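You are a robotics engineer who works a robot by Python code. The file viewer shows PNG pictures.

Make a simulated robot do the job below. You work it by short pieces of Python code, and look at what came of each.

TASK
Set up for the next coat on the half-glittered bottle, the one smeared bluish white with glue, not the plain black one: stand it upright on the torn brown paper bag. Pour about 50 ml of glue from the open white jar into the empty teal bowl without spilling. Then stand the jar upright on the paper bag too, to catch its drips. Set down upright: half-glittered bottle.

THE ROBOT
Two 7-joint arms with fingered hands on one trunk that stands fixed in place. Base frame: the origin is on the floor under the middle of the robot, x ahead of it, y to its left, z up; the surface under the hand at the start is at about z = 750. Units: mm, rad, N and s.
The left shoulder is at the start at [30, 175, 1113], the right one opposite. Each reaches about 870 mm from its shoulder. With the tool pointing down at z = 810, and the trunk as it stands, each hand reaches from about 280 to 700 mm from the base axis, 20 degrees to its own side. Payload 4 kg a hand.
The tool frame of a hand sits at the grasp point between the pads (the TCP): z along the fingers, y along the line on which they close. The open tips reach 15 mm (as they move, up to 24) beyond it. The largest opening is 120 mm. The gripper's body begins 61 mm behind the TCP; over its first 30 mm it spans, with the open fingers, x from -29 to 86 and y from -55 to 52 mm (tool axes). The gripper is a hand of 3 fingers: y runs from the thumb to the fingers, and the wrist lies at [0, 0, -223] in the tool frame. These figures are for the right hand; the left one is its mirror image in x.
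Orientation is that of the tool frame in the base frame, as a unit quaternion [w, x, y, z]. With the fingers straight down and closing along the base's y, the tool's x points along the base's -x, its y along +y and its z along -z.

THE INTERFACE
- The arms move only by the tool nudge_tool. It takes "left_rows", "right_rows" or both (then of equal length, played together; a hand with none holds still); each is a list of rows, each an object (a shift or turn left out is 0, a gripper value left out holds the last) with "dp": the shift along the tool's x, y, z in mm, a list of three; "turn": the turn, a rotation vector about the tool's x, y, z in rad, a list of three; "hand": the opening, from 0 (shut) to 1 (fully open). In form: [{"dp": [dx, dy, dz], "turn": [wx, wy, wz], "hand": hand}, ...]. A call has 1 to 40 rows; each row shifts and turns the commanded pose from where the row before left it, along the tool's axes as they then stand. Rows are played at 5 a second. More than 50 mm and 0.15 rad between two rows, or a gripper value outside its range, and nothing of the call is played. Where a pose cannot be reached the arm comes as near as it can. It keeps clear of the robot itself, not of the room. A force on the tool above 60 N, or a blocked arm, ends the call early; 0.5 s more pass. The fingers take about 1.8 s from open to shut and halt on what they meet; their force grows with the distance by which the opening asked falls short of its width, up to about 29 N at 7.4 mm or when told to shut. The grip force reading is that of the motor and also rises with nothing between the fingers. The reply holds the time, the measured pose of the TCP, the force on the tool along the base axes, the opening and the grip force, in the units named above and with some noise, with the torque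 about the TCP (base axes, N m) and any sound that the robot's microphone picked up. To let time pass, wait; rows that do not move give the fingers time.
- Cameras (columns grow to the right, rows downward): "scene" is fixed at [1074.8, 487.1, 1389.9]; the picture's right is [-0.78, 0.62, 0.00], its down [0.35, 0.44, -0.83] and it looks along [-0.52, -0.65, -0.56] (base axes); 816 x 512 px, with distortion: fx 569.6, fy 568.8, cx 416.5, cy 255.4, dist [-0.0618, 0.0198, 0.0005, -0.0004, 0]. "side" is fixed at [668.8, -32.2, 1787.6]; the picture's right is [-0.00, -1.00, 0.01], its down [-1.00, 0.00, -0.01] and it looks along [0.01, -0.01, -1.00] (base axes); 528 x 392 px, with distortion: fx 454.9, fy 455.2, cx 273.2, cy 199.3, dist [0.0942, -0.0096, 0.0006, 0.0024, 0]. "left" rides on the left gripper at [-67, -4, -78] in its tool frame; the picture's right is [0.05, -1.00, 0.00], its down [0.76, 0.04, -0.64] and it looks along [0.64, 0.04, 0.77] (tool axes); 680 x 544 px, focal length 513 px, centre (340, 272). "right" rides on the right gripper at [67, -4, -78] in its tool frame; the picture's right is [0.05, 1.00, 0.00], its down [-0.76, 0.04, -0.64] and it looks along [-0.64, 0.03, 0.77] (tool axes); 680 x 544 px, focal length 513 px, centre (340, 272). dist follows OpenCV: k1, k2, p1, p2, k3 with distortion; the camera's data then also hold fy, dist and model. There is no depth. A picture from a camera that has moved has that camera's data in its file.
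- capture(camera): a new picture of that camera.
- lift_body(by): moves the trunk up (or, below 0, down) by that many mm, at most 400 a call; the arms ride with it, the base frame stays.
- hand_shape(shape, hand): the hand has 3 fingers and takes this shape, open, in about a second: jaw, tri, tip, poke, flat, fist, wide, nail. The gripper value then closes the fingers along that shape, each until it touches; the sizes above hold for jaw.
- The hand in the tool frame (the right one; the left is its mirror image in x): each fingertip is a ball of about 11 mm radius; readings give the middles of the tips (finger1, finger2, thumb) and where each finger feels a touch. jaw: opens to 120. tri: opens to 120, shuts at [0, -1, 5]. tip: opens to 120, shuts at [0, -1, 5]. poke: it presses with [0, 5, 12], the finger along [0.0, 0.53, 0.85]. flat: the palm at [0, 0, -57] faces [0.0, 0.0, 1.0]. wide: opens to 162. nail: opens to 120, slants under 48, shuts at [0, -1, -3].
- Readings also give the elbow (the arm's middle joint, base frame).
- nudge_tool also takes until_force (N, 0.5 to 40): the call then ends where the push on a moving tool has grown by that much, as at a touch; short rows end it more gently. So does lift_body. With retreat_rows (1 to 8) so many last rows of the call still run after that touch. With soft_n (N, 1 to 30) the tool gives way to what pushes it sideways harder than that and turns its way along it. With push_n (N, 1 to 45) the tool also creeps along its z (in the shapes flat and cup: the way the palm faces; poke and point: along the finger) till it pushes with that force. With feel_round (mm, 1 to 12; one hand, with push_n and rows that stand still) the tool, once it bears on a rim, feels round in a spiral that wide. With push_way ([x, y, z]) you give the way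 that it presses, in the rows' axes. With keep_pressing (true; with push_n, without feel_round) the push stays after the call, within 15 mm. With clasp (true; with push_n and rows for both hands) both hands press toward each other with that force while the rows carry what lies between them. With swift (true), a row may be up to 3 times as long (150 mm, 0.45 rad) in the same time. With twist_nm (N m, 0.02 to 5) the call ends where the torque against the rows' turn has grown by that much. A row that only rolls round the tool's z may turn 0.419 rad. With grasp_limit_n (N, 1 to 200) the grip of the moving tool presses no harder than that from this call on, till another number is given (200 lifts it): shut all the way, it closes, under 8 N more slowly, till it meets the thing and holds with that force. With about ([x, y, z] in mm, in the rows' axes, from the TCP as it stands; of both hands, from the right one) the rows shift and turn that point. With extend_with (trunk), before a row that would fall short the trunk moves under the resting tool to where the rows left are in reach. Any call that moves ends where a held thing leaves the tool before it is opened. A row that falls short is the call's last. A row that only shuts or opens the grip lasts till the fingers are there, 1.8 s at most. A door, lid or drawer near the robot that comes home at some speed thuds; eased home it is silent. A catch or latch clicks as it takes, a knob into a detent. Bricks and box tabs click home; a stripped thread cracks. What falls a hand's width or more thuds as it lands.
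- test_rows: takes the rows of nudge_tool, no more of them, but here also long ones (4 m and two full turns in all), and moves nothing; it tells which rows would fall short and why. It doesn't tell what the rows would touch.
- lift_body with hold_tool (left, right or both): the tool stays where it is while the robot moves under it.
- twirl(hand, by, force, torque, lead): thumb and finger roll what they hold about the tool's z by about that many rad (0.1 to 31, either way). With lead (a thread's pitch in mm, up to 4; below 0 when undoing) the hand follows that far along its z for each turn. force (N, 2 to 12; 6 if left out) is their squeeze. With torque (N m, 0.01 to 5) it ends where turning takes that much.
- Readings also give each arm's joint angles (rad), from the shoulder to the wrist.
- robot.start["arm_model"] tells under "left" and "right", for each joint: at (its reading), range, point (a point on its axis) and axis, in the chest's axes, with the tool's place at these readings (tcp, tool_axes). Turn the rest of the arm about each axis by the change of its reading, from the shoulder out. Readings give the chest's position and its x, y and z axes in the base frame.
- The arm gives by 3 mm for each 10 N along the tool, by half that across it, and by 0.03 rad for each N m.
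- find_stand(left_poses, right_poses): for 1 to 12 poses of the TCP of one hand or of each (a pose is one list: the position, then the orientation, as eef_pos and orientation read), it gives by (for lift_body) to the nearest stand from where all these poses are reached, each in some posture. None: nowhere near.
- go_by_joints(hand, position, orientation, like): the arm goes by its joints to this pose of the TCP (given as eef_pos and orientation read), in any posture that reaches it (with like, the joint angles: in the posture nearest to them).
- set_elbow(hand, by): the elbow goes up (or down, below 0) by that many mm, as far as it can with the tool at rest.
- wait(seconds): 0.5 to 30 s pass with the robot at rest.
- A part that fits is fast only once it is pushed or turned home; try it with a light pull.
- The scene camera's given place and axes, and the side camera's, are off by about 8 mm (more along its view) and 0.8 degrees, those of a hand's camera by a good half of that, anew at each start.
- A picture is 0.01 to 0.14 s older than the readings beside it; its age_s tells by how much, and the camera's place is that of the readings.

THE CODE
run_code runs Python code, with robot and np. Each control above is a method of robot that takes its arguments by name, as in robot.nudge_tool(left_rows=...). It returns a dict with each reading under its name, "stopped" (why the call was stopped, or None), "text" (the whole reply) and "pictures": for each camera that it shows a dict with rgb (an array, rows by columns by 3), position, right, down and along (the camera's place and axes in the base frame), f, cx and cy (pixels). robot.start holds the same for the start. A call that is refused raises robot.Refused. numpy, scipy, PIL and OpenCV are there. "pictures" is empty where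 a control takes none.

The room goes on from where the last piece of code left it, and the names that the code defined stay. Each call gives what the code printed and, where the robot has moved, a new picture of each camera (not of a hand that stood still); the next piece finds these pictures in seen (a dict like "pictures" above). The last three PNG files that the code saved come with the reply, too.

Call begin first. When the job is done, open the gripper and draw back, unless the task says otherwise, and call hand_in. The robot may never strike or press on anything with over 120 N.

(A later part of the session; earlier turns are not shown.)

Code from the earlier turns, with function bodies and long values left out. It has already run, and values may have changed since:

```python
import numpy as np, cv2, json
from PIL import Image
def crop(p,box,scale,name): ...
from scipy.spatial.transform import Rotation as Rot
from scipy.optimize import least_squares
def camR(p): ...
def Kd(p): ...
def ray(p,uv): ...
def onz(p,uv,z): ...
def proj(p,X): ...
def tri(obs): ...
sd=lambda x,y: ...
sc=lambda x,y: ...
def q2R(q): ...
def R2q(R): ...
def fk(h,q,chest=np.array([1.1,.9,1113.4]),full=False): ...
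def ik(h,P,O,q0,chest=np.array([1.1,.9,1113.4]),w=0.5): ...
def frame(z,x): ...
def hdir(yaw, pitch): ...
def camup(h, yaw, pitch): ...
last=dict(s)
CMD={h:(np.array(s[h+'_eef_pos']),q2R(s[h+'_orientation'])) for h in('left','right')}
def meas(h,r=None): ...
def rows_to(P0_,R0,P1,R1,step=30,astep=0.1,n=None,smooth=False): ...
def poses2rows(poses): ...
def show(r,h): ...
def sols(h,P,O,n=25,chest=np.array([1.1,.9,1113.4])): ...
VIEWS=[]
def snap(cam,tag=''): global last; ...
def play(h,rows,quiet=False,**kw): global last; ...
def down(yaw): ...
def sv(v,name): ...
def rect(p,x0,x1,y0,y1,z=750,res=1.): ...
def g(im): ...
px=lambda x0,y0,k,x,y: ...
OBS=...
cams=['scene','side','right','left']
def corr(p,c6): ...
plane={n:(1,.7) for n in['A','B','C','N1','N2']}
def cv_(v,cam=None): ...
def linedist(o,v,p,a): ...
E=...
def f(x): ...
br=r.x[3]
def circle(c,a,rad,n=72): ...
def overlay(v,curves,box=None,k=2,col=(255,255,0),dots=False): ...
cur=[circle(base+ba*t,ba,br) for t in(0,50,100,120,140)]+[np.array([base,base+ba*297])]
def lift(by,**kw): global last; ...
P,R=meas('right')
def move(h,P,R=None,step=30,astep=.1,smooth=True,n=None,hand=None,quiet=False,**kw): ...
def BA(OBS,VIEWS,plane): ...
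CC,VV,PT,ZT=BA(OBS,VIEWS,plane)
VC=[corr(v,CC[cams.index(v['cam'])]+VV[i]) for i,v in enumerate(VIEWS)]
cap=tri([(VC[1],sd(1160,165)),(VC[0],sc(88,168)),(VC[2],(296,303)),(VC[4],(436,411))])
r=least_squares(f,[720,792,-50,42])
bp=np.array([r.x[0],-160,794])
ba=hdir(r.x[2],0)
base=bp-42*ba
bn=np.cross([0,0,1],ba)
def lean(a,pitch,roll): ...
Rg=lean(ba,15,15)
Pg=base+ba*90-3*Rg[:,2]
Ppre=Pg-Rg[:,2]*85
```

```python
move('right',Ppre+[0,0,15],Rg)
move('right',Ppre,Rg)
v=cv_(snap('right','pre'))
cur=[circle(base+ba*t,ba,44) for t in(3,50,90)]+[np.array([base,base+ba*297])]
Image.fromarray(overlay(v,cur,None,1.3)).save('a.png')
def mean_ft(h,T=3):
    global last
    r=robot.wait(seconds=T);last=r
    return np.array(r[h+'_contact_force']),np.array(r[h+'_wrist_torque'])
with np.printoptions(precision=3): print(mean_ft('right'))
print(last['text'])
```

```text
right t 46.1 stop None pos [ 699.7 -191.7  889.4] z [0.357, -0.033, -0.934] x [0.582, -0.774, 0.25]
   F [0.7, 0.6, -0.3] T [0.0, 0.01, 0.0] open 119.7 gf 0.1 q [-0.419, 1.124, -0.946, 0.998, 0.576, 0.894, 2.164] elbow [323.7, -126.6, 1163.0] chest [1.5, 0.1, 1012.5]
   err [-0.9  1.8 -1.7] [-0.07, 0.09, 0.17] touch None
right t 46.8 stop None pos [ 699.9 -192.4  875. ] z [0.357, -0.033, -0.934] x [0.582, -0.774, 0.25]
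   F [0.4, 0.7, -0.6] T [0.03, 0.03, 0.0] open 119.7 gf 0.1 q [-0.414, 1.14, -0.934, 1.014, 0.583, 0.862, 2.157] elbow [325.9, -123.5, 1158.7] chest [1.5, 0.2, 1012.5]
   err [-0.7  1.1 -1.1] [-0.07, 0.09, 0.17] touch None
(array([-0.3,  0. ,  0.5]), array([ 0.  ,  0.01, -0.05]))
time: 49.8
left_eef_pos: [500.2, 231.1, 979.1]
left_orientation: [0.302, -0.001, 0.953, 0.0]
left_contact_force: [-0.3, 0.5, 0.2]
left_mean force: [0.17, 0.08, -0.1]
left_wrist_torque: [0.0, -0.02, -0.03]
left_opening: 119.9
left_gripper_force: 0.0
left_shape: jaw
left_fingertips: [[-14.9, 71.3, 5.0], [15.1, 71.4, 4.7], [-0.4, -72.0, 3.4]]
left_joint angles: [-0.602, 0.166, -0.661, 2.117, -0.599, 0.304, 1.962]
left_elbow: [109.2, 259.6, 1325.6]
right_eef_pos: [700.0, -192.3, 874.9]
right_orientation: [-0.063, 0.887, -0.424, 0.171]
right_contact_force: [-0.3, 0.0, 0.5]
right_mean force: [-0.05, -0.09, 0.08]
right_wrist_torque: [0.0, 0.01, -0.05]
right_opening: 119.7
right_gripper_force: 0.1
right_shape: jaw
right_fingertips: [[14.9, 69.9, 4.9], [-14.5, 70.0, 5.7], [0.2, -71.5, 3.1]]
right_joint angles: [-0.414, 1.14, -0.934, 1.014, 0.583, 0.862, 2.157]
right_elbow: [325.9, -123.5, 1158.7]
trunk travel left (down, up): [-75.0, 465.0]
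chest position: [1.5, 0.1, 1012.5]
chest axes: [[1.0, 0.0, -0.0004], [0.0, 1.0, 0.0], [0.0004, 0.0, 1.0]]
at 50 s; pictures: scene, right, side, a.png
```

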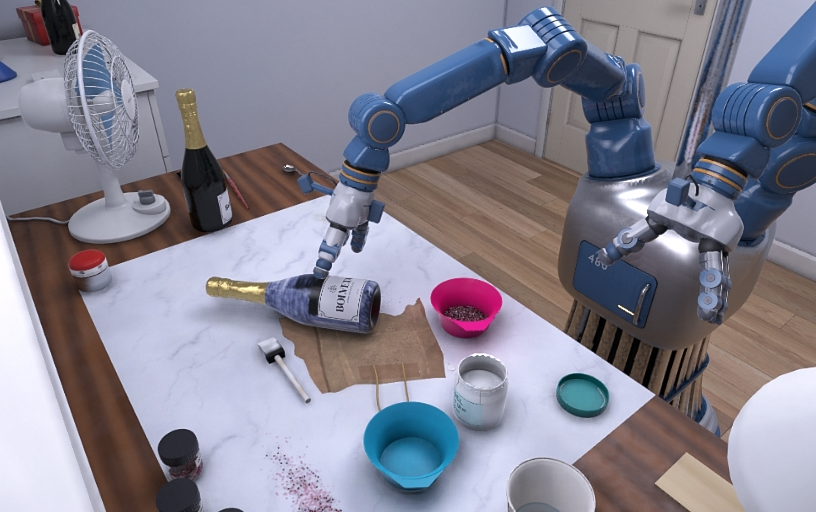

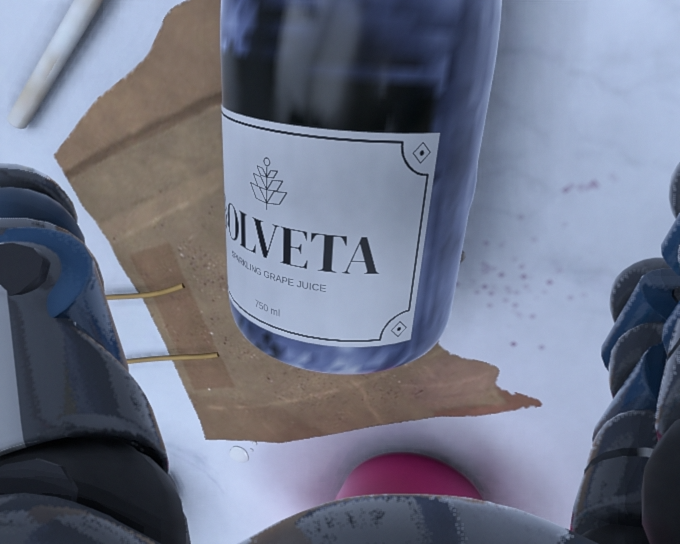

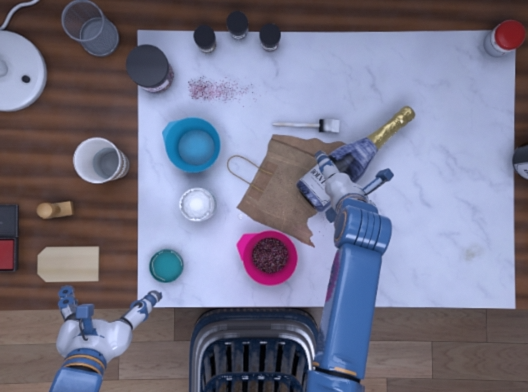

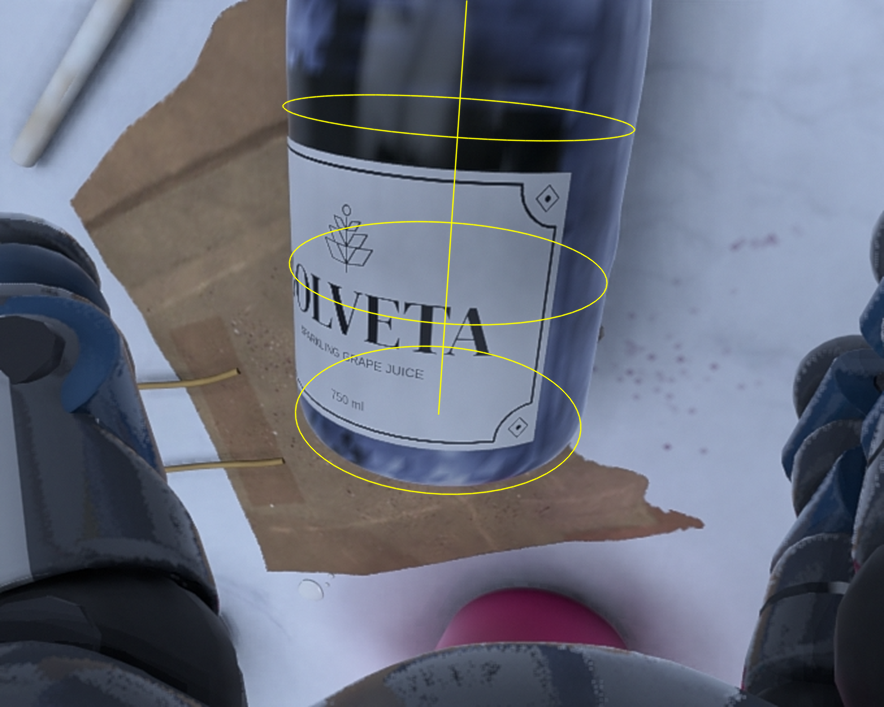

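```python
Pg=Pg-0.8*bn
r=move('right',Pg,Rg,step=5,smooth=False,until_force=4)
```

```text
right t 53.8 stop None pos [ 730.3 -197.2  798.3] z [0.357, -0.033, -0.934] x [0.582, -0.774, 0.25]
   F [0.0, 0.6, -0.3] T [-0.03, -0.02, 0.01] open 119.7 gf 0.1 q [-0.258, 1.335, -0.888, 0.77, 0.606, 0.85, 2.204] elbow [353.7, -138.3, 1085.6] chest [1.5, 0.2, 1012.5]
   err [-0.1 -0.4  1.5] [-0.07, 0.09, 0.17] touch None
at 54 s; pictures: scene, right, side
```

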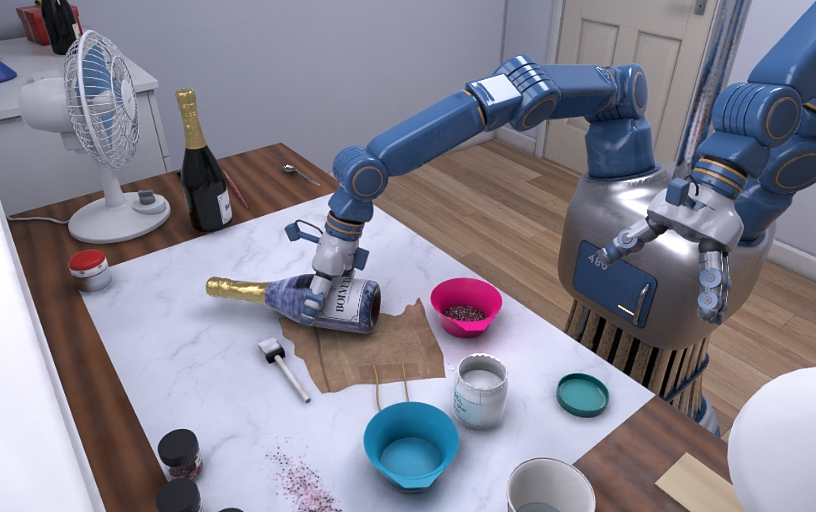

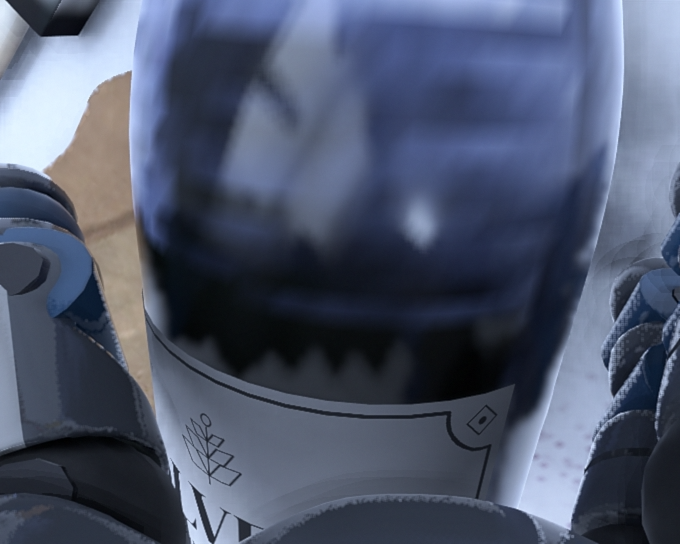

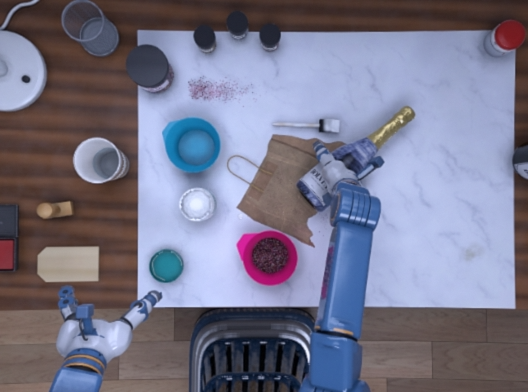

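```python
Pg=Pg+3*Rg[:,2]
r=move('right',Pg,Rg,step=1.5,smooth=False,until_force=3)
def grip(h,vals,**kw):
    r=play(h,[dict(hand=float(v)) for v in vals],**kw);print('   tips',r[h+'_fingertips'],'touch',r.get(h+'_touch'));return r
r=grip('right',[.88,.82,.78])
r=grip('right',[.74,.70,.6,0,0,0])
```

```text
right t 54.8 stop None pos [ 730.6 -195.2  795.3] z [0.357, -0.033, -0.934] x [0.582, -0.774, 0.25]
   F [-0.9, -0.5, 0.2] T [0.01, -0.01, 0.0] open 119.7 gf 0.0 q [-0.253, 1.346, -0.888, 0.754, 0.606, 0.853, 2.21] elbow [356.8, -140.0, 1082.3] chest [1.6, 0.1, 1012.5]
   err [-0.9  1.7  1.3] [-0.07, 0.09, 0.17] touch None
right t 56.7 stop None pos [ 731.7 -194.9  792.9] z [0.353, -0.036, -0.935] x [0.583, -0.773, 0.25]
   F [-0.2, 0.3, -0.5] T [0.02, 0.0, -0.02] open 92.0 gf 0.1 q [-0.251, 1.347, -0.888, 0.749, 0.606, 0.855, 2.211] elbow [355.7, -139.4, 1081.8] chest [1.6, 0.1, 1012.5]
   tips [[15.0, 53.5, 5.9], [-15.2, 54.8, 5.8], [0.0, -56.6, 4.8]] touch None
right t 58.5 stop None pos [ 732.2 -195.2  792.8] z [0.356, -0.035, -0.934] x [0.584, -0.772, 0.251]
   F [2.9, 0.8, 0.4] T [-0.02, 0.01, 0.01] open 80.2 gf 28.9 q [-0.25, 1.349, -0.888, 0.747, 0.606, 0.853, 2.211] elbow [355.7, -139.4, 1081.8] chest [1.9, 0.2, 1012.5]
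   tips [[16.3, 49.6, 4.8], [-15.3, 49.9, 4.6], [1.0, -51.8, 3.1]] touch [[14.2, 43.2, 3.8], [-15.7, 42.8, 3.3], [0.1, -43.6, 3.3]]
at 59 s; pictures: scene, right, side
```

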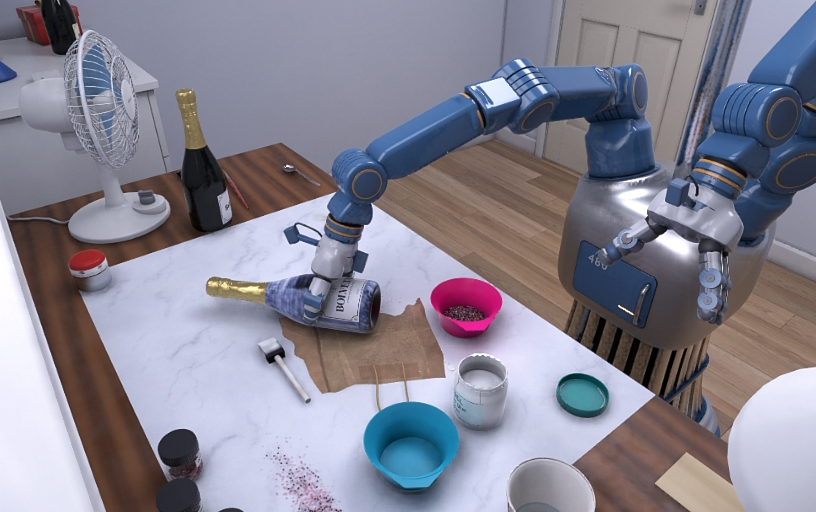

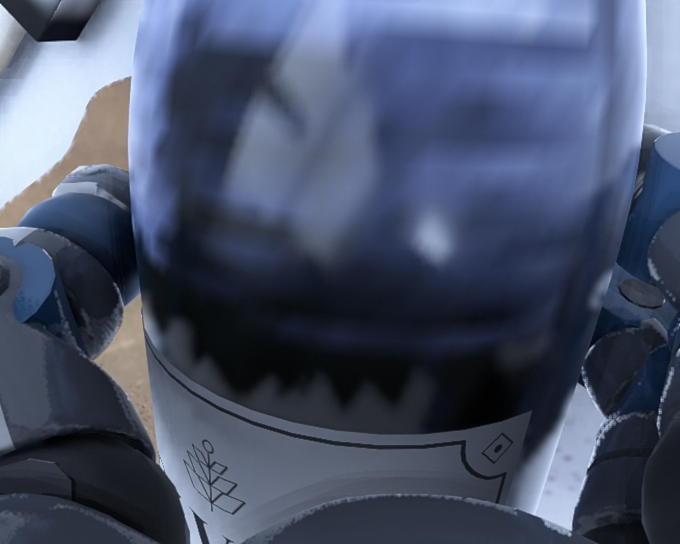

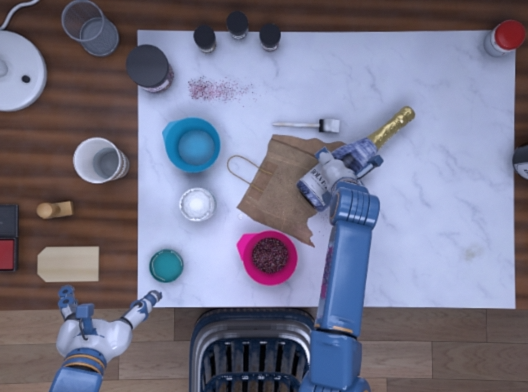

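```python
def mean_ft(h,T=2,n=1):
    global last
    F=[];Tq=[]
    for i in range(n):
        r=robot.wait(seconds=T);last=r;F.append(r[h+'_mean force']);Tq.append(r[h+'_wrist_torque'])
    return np.mean(F,0),np.mean(Tq,0)
r=move('right',Pg+[0,0,14],Rg,step=2,smooth=False)
F,T=mean_ft('right',.6,4)
with np.printoptions(precision=2): print(F,T,'com offset',np.array([-T[1],T[0],0])/F[2]*1000, last['right_touch'],last['right_fingertips'])
```

```text
right t 61.0 stop None pos [ 731.  -197.2  810.7] z [0.353, -0.031, -0.935] x [0.585, -0.773, 0.247]
   F [-0.3, -0.1, -14.2] T [0.06, 0.07, -0.01] open 80.8 gf 29.2 q [-0.262, 1.318, -0.892, 0.761, 0.597, 0.874, 2.21] elbow [355.9, -138.7, 1091.6] chest [1.4, 0.3, 1013.2]
   err [-0.5 -0.3  2.7] [0.0, 0.31, 0.34] touch [[13.1, 43.5, 4.5], [-16.1, 43.3, 3.1], [-0.7, -43.0, 2.8]]
[  0.09   0.03 -13.39] [0.07 0.04 0.01] com offset [ 2.99 -5.23 -0.  ] [[13.5, 44.4, 4.8], [-15.4, 43.6, 4.1], [0.0, -42.5, 2.3]] [[15.8, 51.1, 4.8], [-15.4, 50.9, 5.4], [0.3, -51.4, 4.3]]
at 63 s; pictures: scene, right, side
```

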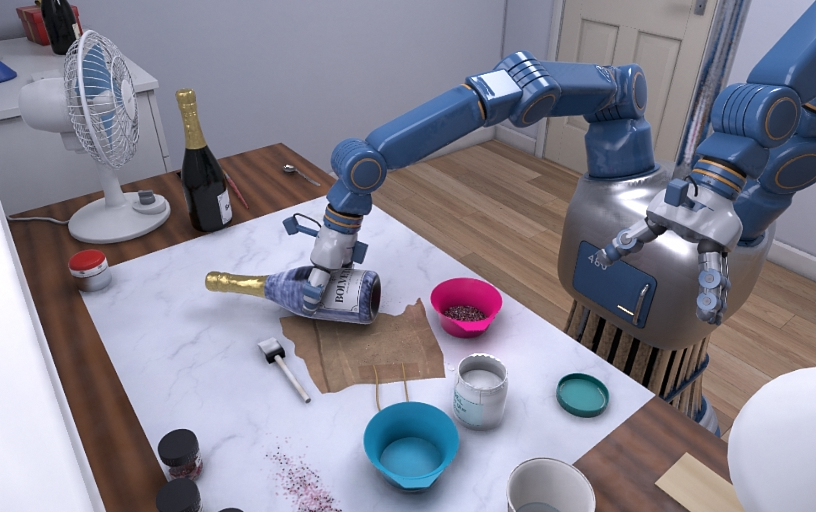

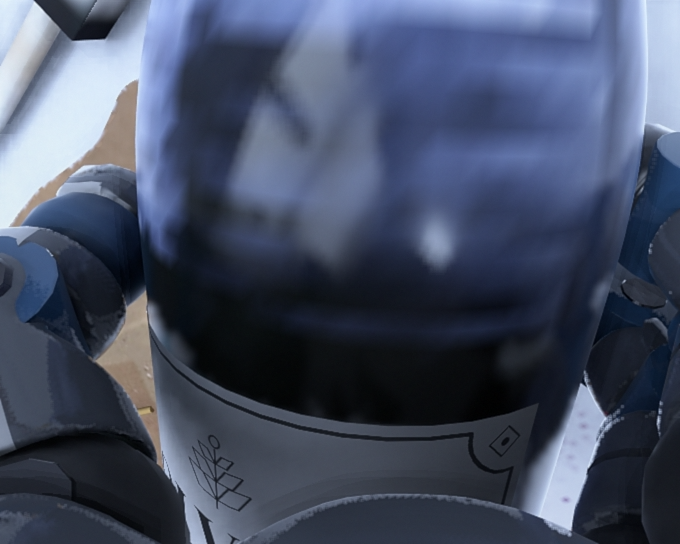

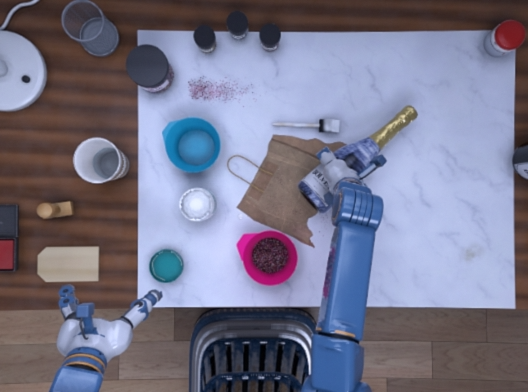

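```python
Rz=lambda d:Rot.from_euler('z',d,degrees=True).as_matrix()
yaw0=np.degrees(np.arctan2(ba[1],ba[0]))
move('right',Pg+[0,-5,24],Rg,step=5,quiet=True)
move('right',[690,-270,Pg[2]+24],Rz(8)@Rg,step=12,astep=.04,quiet=True)
R2=Rz(-20-yaw0)@Rg
r=move('right',[570,-320,Pg[2]+20],R2,step=12,astep=.04)
F,T=mean_ft('right',.6,2);print(F,T.tolist())
```

```text
right t 71.8 stop None pos [ 569.5 -319.9  814.8] z [0.331, 0.148, -0.932] x [0.884, -0.395, 0.251]
   F [-0.7, 0.6, -12.8] T [0.04, 0.05, -0.01] open 80.8 gf 29.2 q [-0.056, 0.742, -0.579, 1.606, 0.613, 0.562, 1.105] elbow [277.4, -259.3, 1224.1] chest [1.2, -0.0, 1013.2]
   err [-0.5  0.1  0.8] [0.1, -0.14, -0.06] touch [[14.3, 44.2, 5.1], [-15.1, 43.4, 3.8], [-0.5, -42.2, 3.1]]
[ -0.2  -0.2 -13.5] [0.035, 0.065, 0.004999999999999999]
at 73 s; pictures: scene, right, side
```

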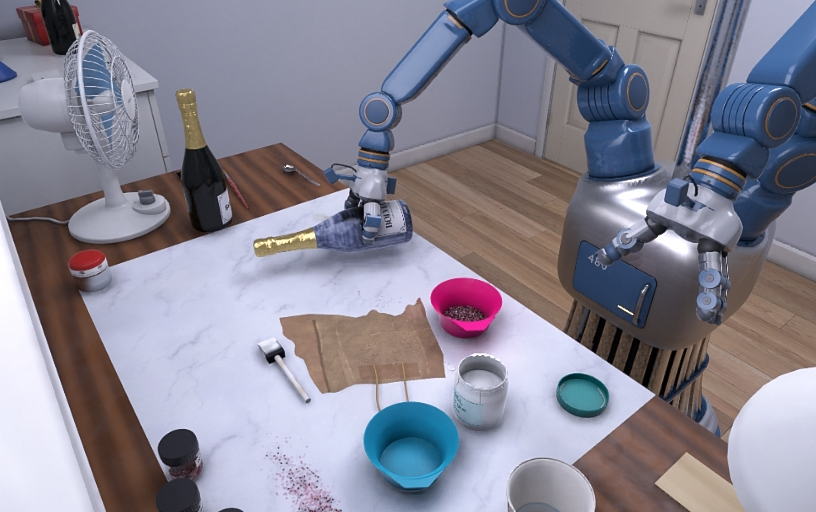

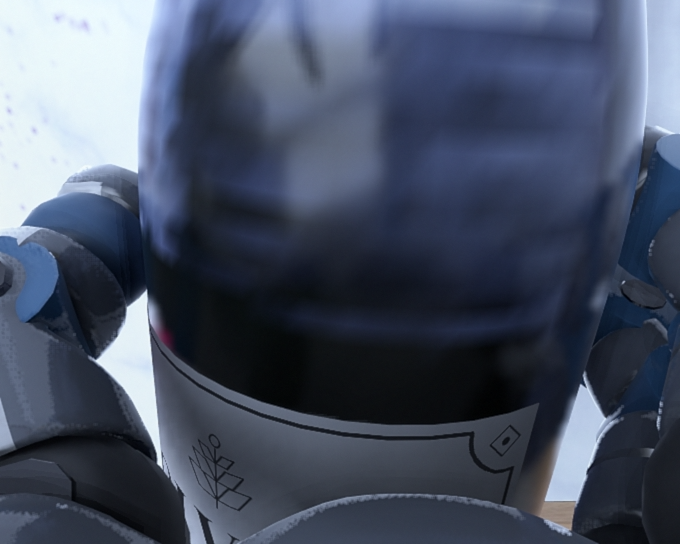

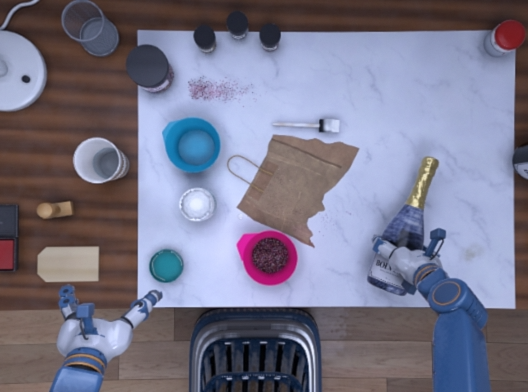

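```python
move('right',[570,-320,Pg[2]+6],R2,step=4,quiet=True)
r=move('right',[570,-320,Pg[2]-6],R2,step=1,smooth=False,until_force=11)
F,T=mean_ft('right',.6,1);print(F,T.tolist(),meas('right')[0])
if F[2]>-4:
    r=grip('right',[.62,.64,.66,.68,.70,.72,.74,.76,.8,.84,.84,.84])
    F,T=mean_ft('right',1.5,1);print(F,last.get('right_touch'))
```

```text
right t 77.7 stop stopped in row 12 (right hand): the force on the tool changed by as much as was asked; the commanded pose now lies on the row's line, as far along as the tool got pos [ 566.8 -319.1  793.9] z [0.333, 0.147, -0.931] x [0.883, -0.395, 0.253]
   F [0.7, 1.0, -7.8] T [0.11, 0.01, -0.01] open 80.6 gf 28.6 q [-0.017, 0.77, -0.543, 1.613, 0.637, 0.52, 1.068] elbow [283.5, -264.7, 1211.1] chest [1.2, -0.1, 1012.7]
   err [-3.2  0.9  0. ] [0.08, -0.25, -0.07] touch [[14.4, 44.4, 4.7], [-14.7, 43.7, 3.7], [-0.5, -43.0, 2.7]]
[ 0.2  0.8 -9.1] [0.07, 0.06, -0.01] [ 567.  -319.2  793.9]
at 78 s; pictures: scene, right, side
```

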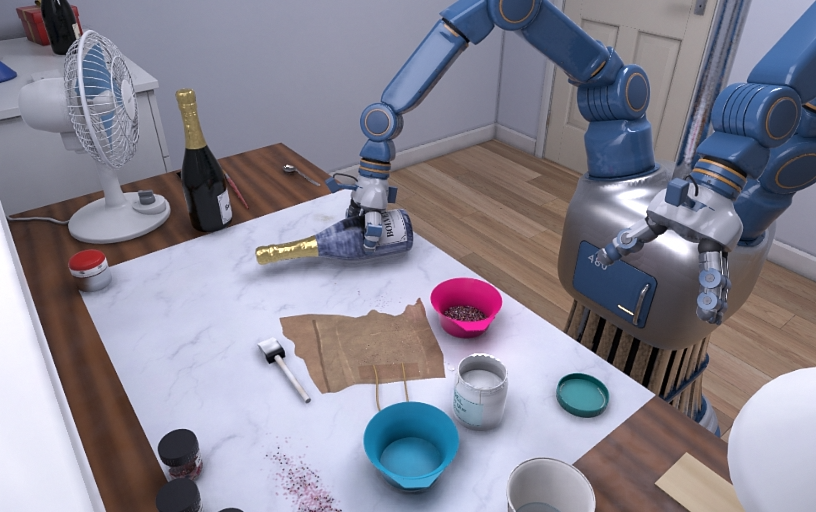

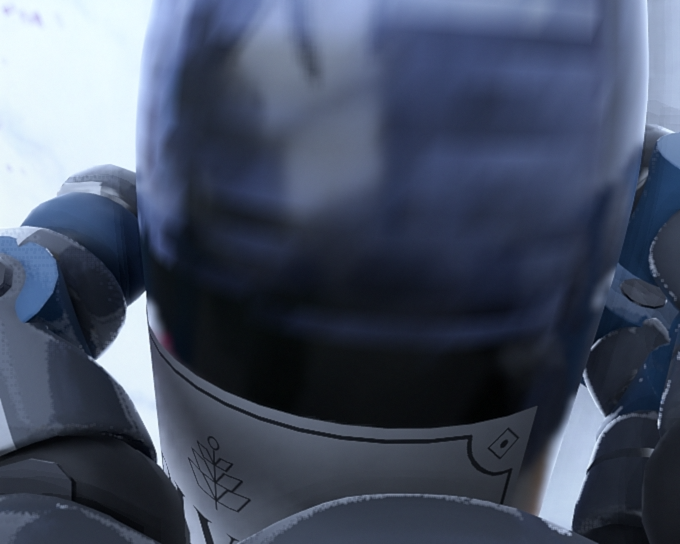

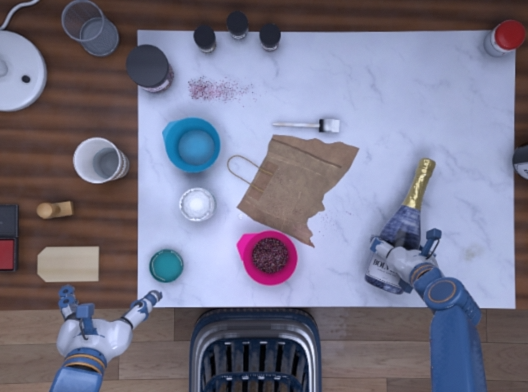

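```python
r=move('right',CMD['right'][0]+[0,0,-2.2],R2,step=.7,smooth=False)
F,T=mean_ft('right',.6,1);print(F,T.tolist(),meas('right')[0])
if F[2]>-6:
    r=grip('right',[.62,.64,.66,.68,.70,.72,.74,.76,.8,.84,.84,.84])
    F,T=mean_ft('right',1.5,1);print(F,last.get('right_touch'))
```

```text
right t 79.2 stop None pos [ 566.6 -319.   793.7] z [0.333, 0.147, -0.931] x [0.883, -0.395, 0.253]
   F [-0.3, -0.1, -6.5] T [0.03, -0.03, 0.03] open 80.6 gf 29.1 q [-0.017, 0.77, -0.541, 1.614, 0.639, 0.517, 1.066] elbow [283.5, -264.7, 1211.1] chest [1.0, -0.0, 1012.7]
   err [-3.4  1.   2. ] [0.08, -0.25, -0.07] touch [[14.2, 44.2, 3.6], [-15.1, 44.5, 4.4], [-0.1, -43.2, 3.1]]
[-0.3  0.5 -5.9] [0.01, -0.04, 0.01] [ 566.6 -319.   793.7]
right t 84.1 stop None pos [ 566.9 -319.6  793.4] z [0.333, 0.147, -0.931] x [0.883, -0.395, 0.253]
   F [-0.1, 0.2, -0.4] T [-0.01, 0.0, -0.01] open 103.4 gf 0.0 q [-0.016, 0.771, -0.541, 1.611, 0.639, 0.517, 1.066] elbow [283.6, -261.5, 1213.2] chest [0.8, 0.1, 1012.7]
   tips [[14.7, 61.1, 5.5], [-15.1, 61.2, 4.3], [0.3, -63.3, 3.6]] touch None
[-0.  -0.  -0.2] None
at 86 s; pictures: scene, right, side
```

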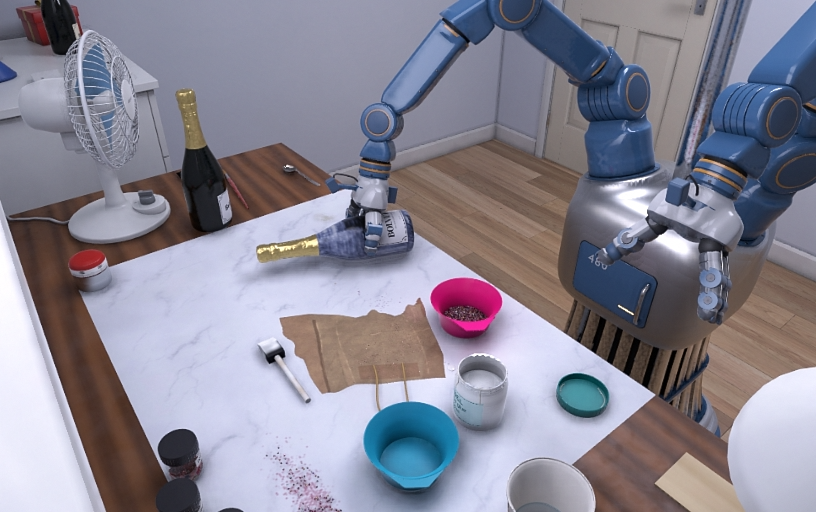

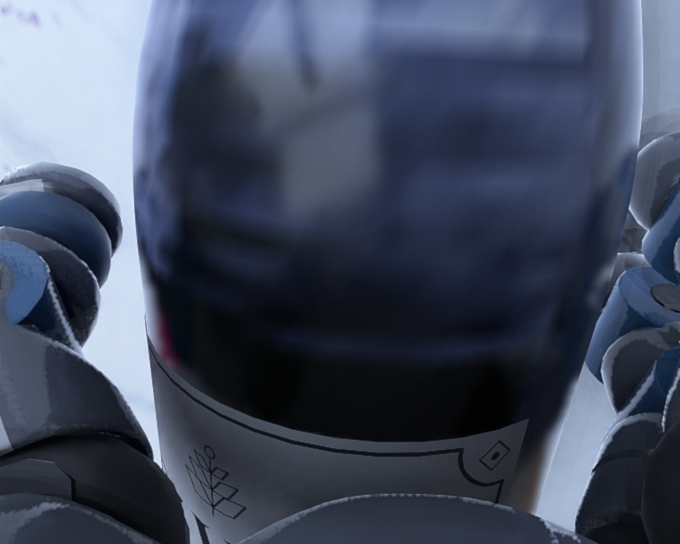

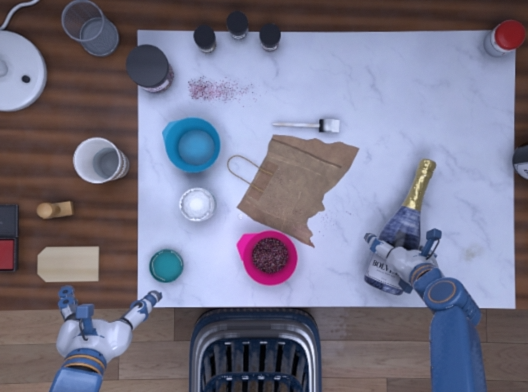

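```python
grip('right',[.92,1,1],quiet=True)
Pb=np.array([567,-319.6,793.5]);a2=hdir(-20,0)
move('right',CMD['right'][0]-R2[:,2]*45,R2,step=10,quiet=True)
R3=lean(a2,-9,0)
move('right',Pb-R3[:,2]*80,R3,step=15,astep=.08)
v=cv_(snap('right','pre2'))
base2=Pb-90*a2
cur=[circle(base2+a2*t,a2,44) for t in(6,50,90)]+[np.array([base2,base2+a2*300])]
Image.fromarray(overlay(v,cur,None,1.3)).save('a.png')
vs=cv_(snap('side','bag'));vc=cv_(snap('scene','bag'))
Image.fromarray(np.hstack([cv2.resize(overlay(vs,cur,(340,140,480,310),4),(560,680)),cv2.resize(overlay(vc,cur,(240,130,440,300),4),(800,680))])).save('b.png')
im=rect(vs,520,900,-260,200,751,.5).copy()
def tp(x,y): return (int((200-y)*2),int((900-x)*2))
for x in range(550,900,50): cv2.line(im,tp(x,200),tp(x,-260),(255,255,0),1);cv2.putText(im,str(x),tp(x,198),0,.5,(255,0,0))
for y in range(-250,200,50): cv2.line(im,tp(520,y),tp(900,y),(255,255,0),1);cv2.putText(im,str(y),tp(525,y),0,.5,(255,0,0))
cv2.circle(im,tp(752,-122),88,(0,255,0),1);cv2.circle(im,tp(665,-45),74,(0,255,0),1)
Image.fromarray(im).save('c.png')
```

```text
tips [[15.5, 70.8, 5.0], [-15.1, 71.0, 4.5], [-0.6, -72.5, 3.4]] touch None
right t 90.8 stop None pos [ 578.3 -323.4  872.9] z [-0.14, 0.057, -0.989] x [0.929, -0.339, -0.151]
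   F [-0.2, 0.9, 0.1] T [-0.03, 0.01, 0.04] open 119.8 gf 0.1 q [-0.101, 1.025, -0.787, 0.913, 0.33, 1.405, 1.497] elbow [327.9, -224.1, 1155.5] chest [-0.0, 0.4, 1013.1]
   err [-0.5  0.5  0.4] [0.19, -0.42, -0.12] touch None
at 91 s; pictures: scene, right, side, a.png, b.png, c.png
```

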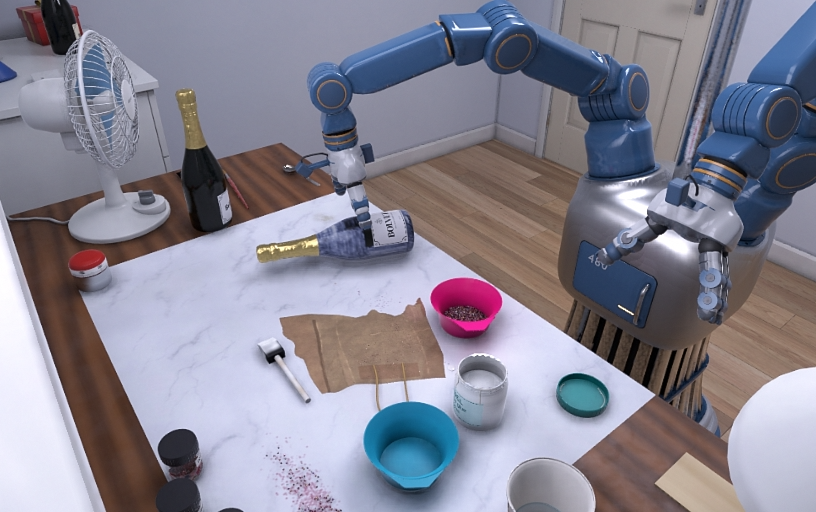

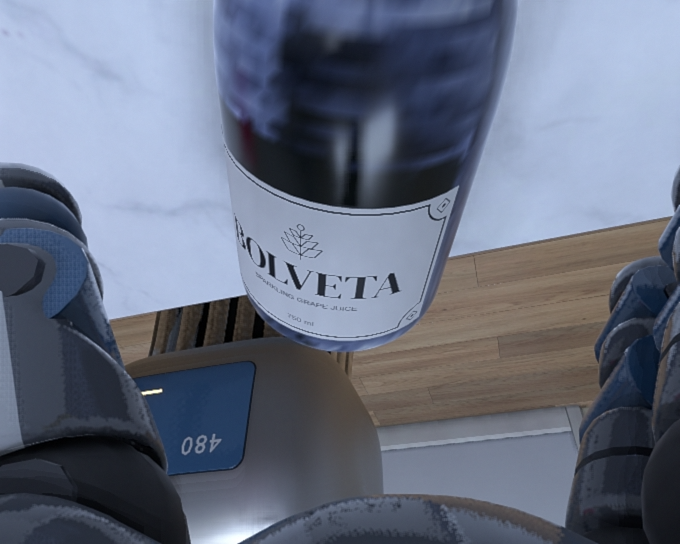

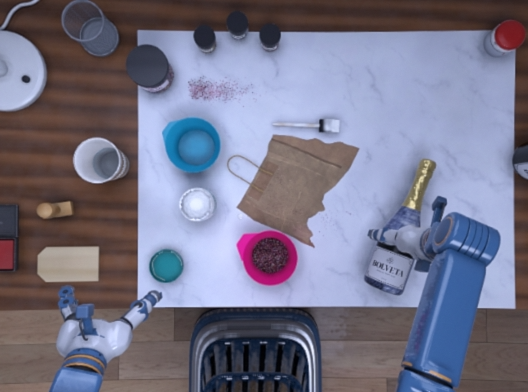

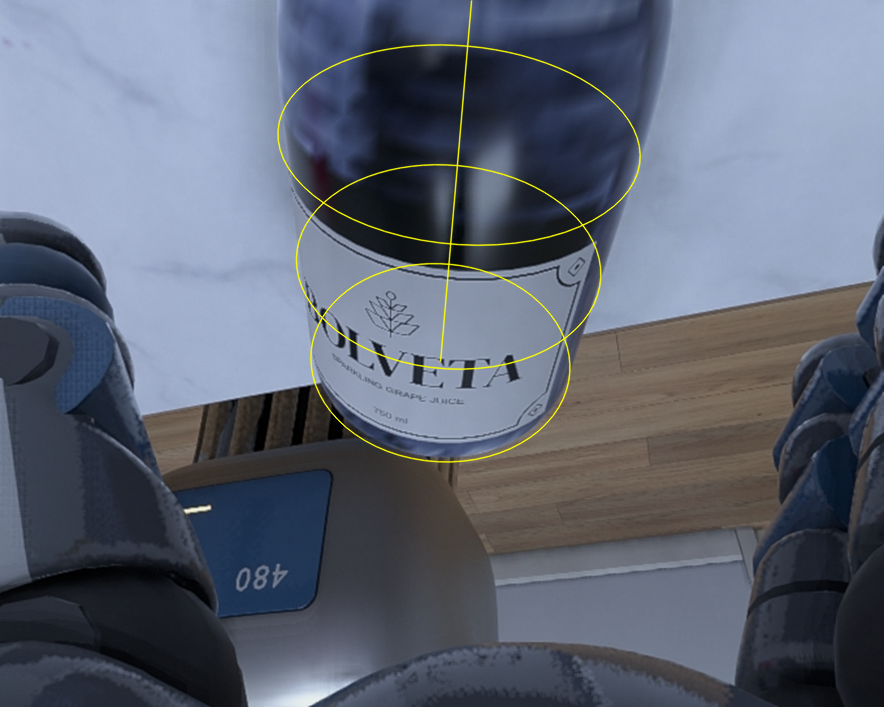

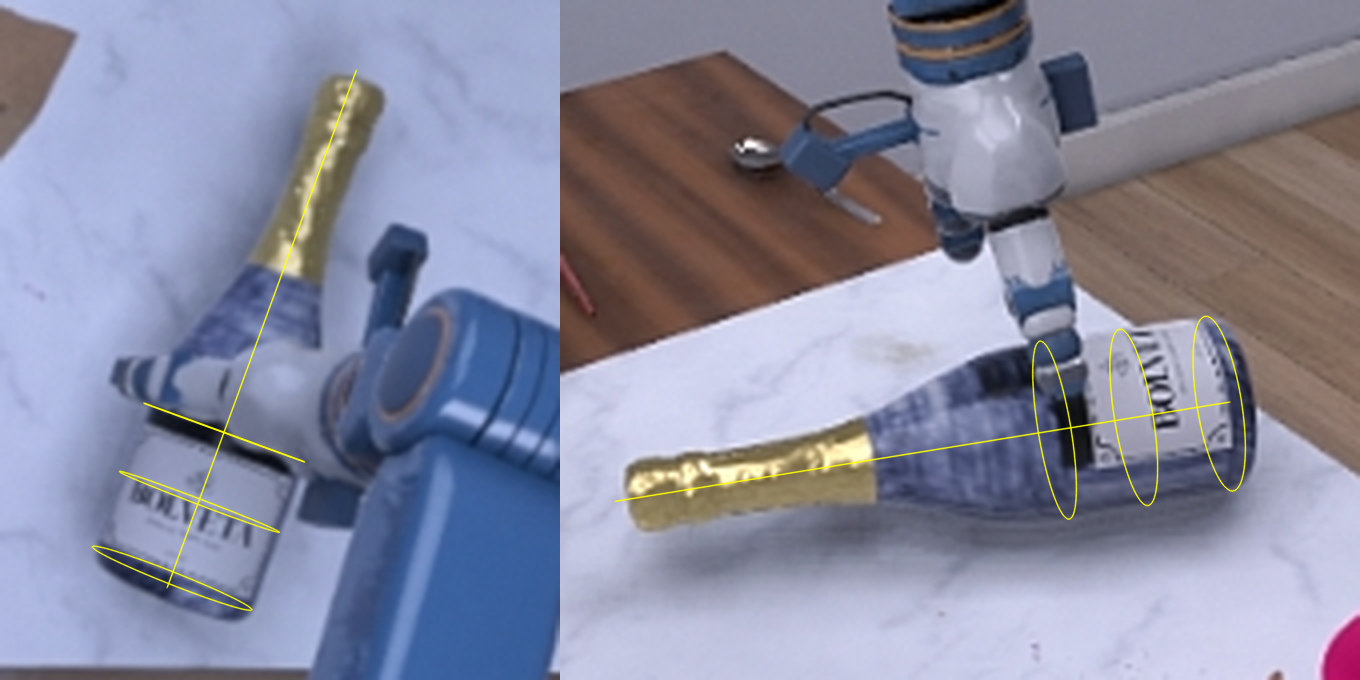

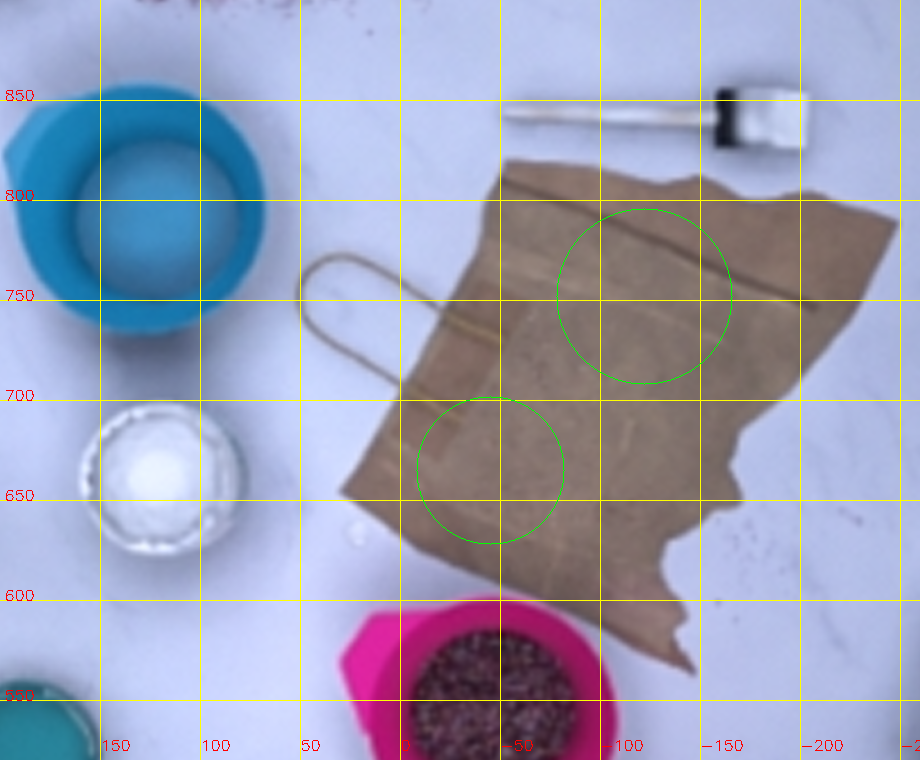

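```python
a2=hdir(-20.3,0);R3=lean(a2,-9,0)
Pg2=Pb+a2*1+R3[:,2]*4
r=move('right',Pg2-R3[:,2]*60,R3,step=10,quiet=True)
r=move('right',Pg2-R3[:,2]*10,R3,step=5,smooth=False,until_force=4,quiet=True)
if not r['stopped']: r=move('right',Pg2,R3,step=1.5,smooth=False,until_force=3)
if not r['stopped']:
    r=grip('right',[.88,.82,.78])
    r=grip('right',[.74,.70,.6,0,0,0])
    Pm2,Rm2=meas('right')
```

```text
right t 96.2 stop None pos [ 567.3 -317.7  789.4] z [-0.14, 0.057, -0.989] x [0.929, -0.339, -0.151]
   F [0.1, -0.2, -0.4] T [-0.02, -0.01, -0.03] open 119.8 gf 0.0 q [-0.084, 1.096, -0.75, 1.054, 0.354, 1.199, 1.47] elbow [342.1, -219.9, 1134.6] chest [0.1, 0.4, 1013.1]
   err [-0.1  2.  -0.1] [0.19, -0.42, 0.18] touch None
right t 98.4 stop None pos [ 567.4 -317.8  789.6] z [-0.14, 0.057, -0.989] x [0.929, -0.339, -0.151]
   F [0.1, -1.3, 0.8] T [-0.01, 0.0, -0.02] open 91.7 gf 0.0 q [-0.084, 1.096, -0.75, 1.054, 0.354, 1.199, 1.47] elbow [342.1, -219.9, 1134.6] chest [0.1, 0.4, 1013.1]
   tips [[14.9, 55.4, 4.7], [-14.7, 56.9, 4.5], [-0.2, -56.4, 2.8]] touch None
right t 100.8 stop None pos [ 568.1 -319.2  788. ] z [-0.141, 0.059, -0.988] x [0.929, -0.337, -0.153]
   F [-0.1, 2.6, -4.2] T [0.12, -0.03, -0.01] open 78.8 gf 29.2 q [-0.082, 1.096, -0.749, 1.058, 0.354, 1.197, 1.466] elbow [342.1, -219.9, 1134.6] chest [0.6, 0.6, 1012.9]
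   tips [[15.5, 49.9, 5.3], [-14.9, 51.6, 4.9], [0.0, -49.8, 2.7]] touch [[13.6, 43.3, 3.0], [-14.8, 44.2, 3.7], [0.0, -42.6, 2.1]]
at 101 s; pictures: scene, right, side
```

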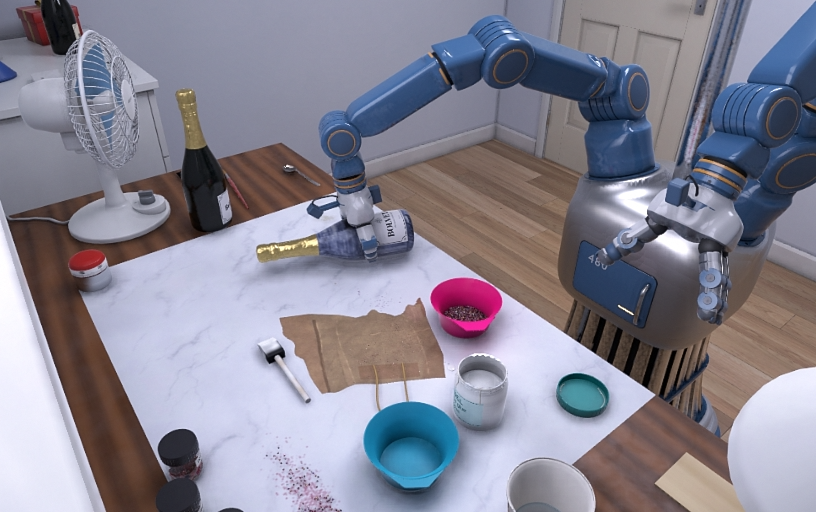

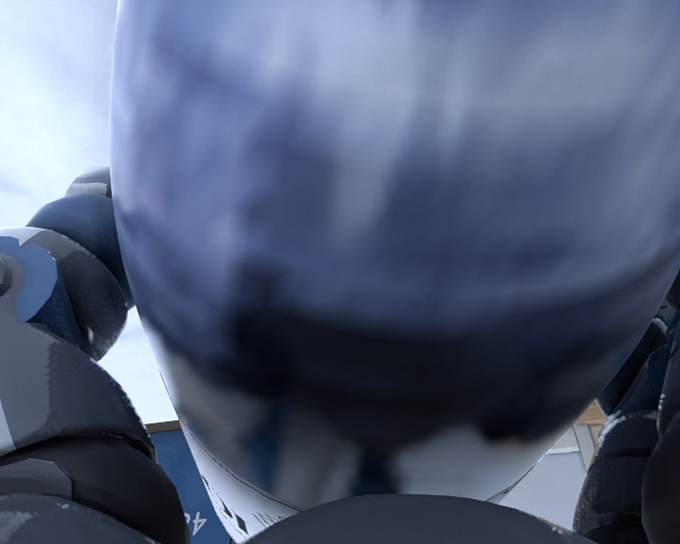

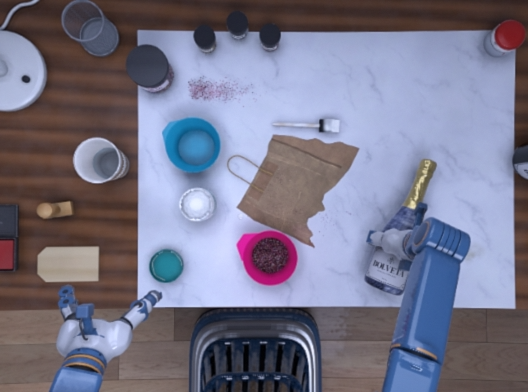

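```python
axis_t=Rm2.T@a2; base_t=Rm2.T@(Pb-90*a2-Pm2)   # bottle in the tool frame
print(axis_t.tolist(),base_t)
r=move('right',Pg2+[0,0,18],R3,step=3)
F,T=mean_ft('right',.6,3);print(F,T.tolist())
Pm,Rm=meas('right')
W1=(np.array([575,-325,850.]),Rz(25)@R3)
W2=(np.array([620,-310,885.]),camup('right',32,55))
W3=(np.array([690,-270,890.]),camup('right',35,9))
W4=(np.array([748,-148,870.]),camup('right',35,9))
W5=(np.array([748,-148,840.]),camup('right',35,9))
def chain(h,Ws,n=3):
    rows=[];c=CMD[h]
    for w in Ws: rows+=rows_to(*c,*w,n=n);c=w
    return rows
print(robot.test_rows(right_rows=chain('right',[W1,W2,W3,W4,W5]))['text'])
def simpath(h,Ws,n=4,q=None,c=None,pr=True):
    q=np.array(last[h+'_joint angles']) if q is None else q;c=c or CMD[h];ch=np.array(last['chest position'])
    for w in Ws:
        rv=Rot.from_matrix(c[1].T@w[1]).as_rotvec()
        for t in np.linspace(0,1,n+1)[1:]:
            q,e=ik(h,c[0]+(w[0]-c[0])*t,c[1]@Rot.from_rotvec(rv*t).as_matrix(),q,ch,w=3)
        pts=fk(h,q,ch,True)[2]
        if pr: print(np.round(q,2).tolist(),round(e,1),'elbow',pts[3],'wrist',pts[5])
        c=w
    return q
simpath('right',[W1,W2,W3,W4,W5]);
```

```text
[0.9881834633580507, 0.004965341702309048, -0.1531952614393388] [-90.7   0.3   8.5]
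right t 103.7 stop None pos [ 565.2 -317.9  808.7] z [-0.146, 0.054, -0.988] x [0.928, -0.337, -0.156]
   F [0.2, 0.3, -13.5] T [0.06, 0.04, -0.03] open 79.3 gf 29.1 q [-0.105, 1.058, -0.759, 1.073, 0.342, 1.222, 1.473] elbow [336.8, -217.4, 1148.6] chest [1.1, 0.2, 1012.9]
   err [-2.2  1.8  1.2] [0.04, -0.04, 0.31] touch [[12.6, 44.4, 3.9], [-15.9, 43.5, 4.0], [0.6, -42.5, 2.4]]
[ -0.2   0.  -13.3] [0.023333333333333334, 0.02666666666666667, 0.01]
every row is in reach
right fingertips at the last pose, as now bent (base frame): [[782.0, -184.0, 855.0], [779.0, -188.0, 824.0], [721.0, -104.0, 839.0]]
[-0.1, 1.03, -0.72, 0.97, 0.21, 1.32, 1.13] 0.0 elbow [ 330.6 -219.7 1154.9] wrist [ 609.8 -322.2 1069.9]
[0.2, 0.65, -0.22, 1.46, 0.53, 0.62, 0.21] 0.0 elbow [ 254.  -308.4 1223.6] wrist [ 511.8 -377.7 1067.4]
[0.84, 1.02, 0.63, 1.4, 1.26, 0.57, -0.94] 0.0 elbow [ 245.8 -421.4 1083.7] wrist [ 510.  -396.2  924.8]
[0.64, 1.23, 0.75, 1.28, 1.42, 0.34, -1.17] 0.0 elbow [ 303.4 -367.7 1034.9] wrist [ 567.9 -274.2  904.8]
[0.64, 1.29, 0.73, 1.24, 1.41, 0.37, -1.19] 0.0 elbow [ 306.8 -364.1 1014.1] wrist [ 567.9 -274.1  874.8]
at 106 s; pictures: scene, right, side
```

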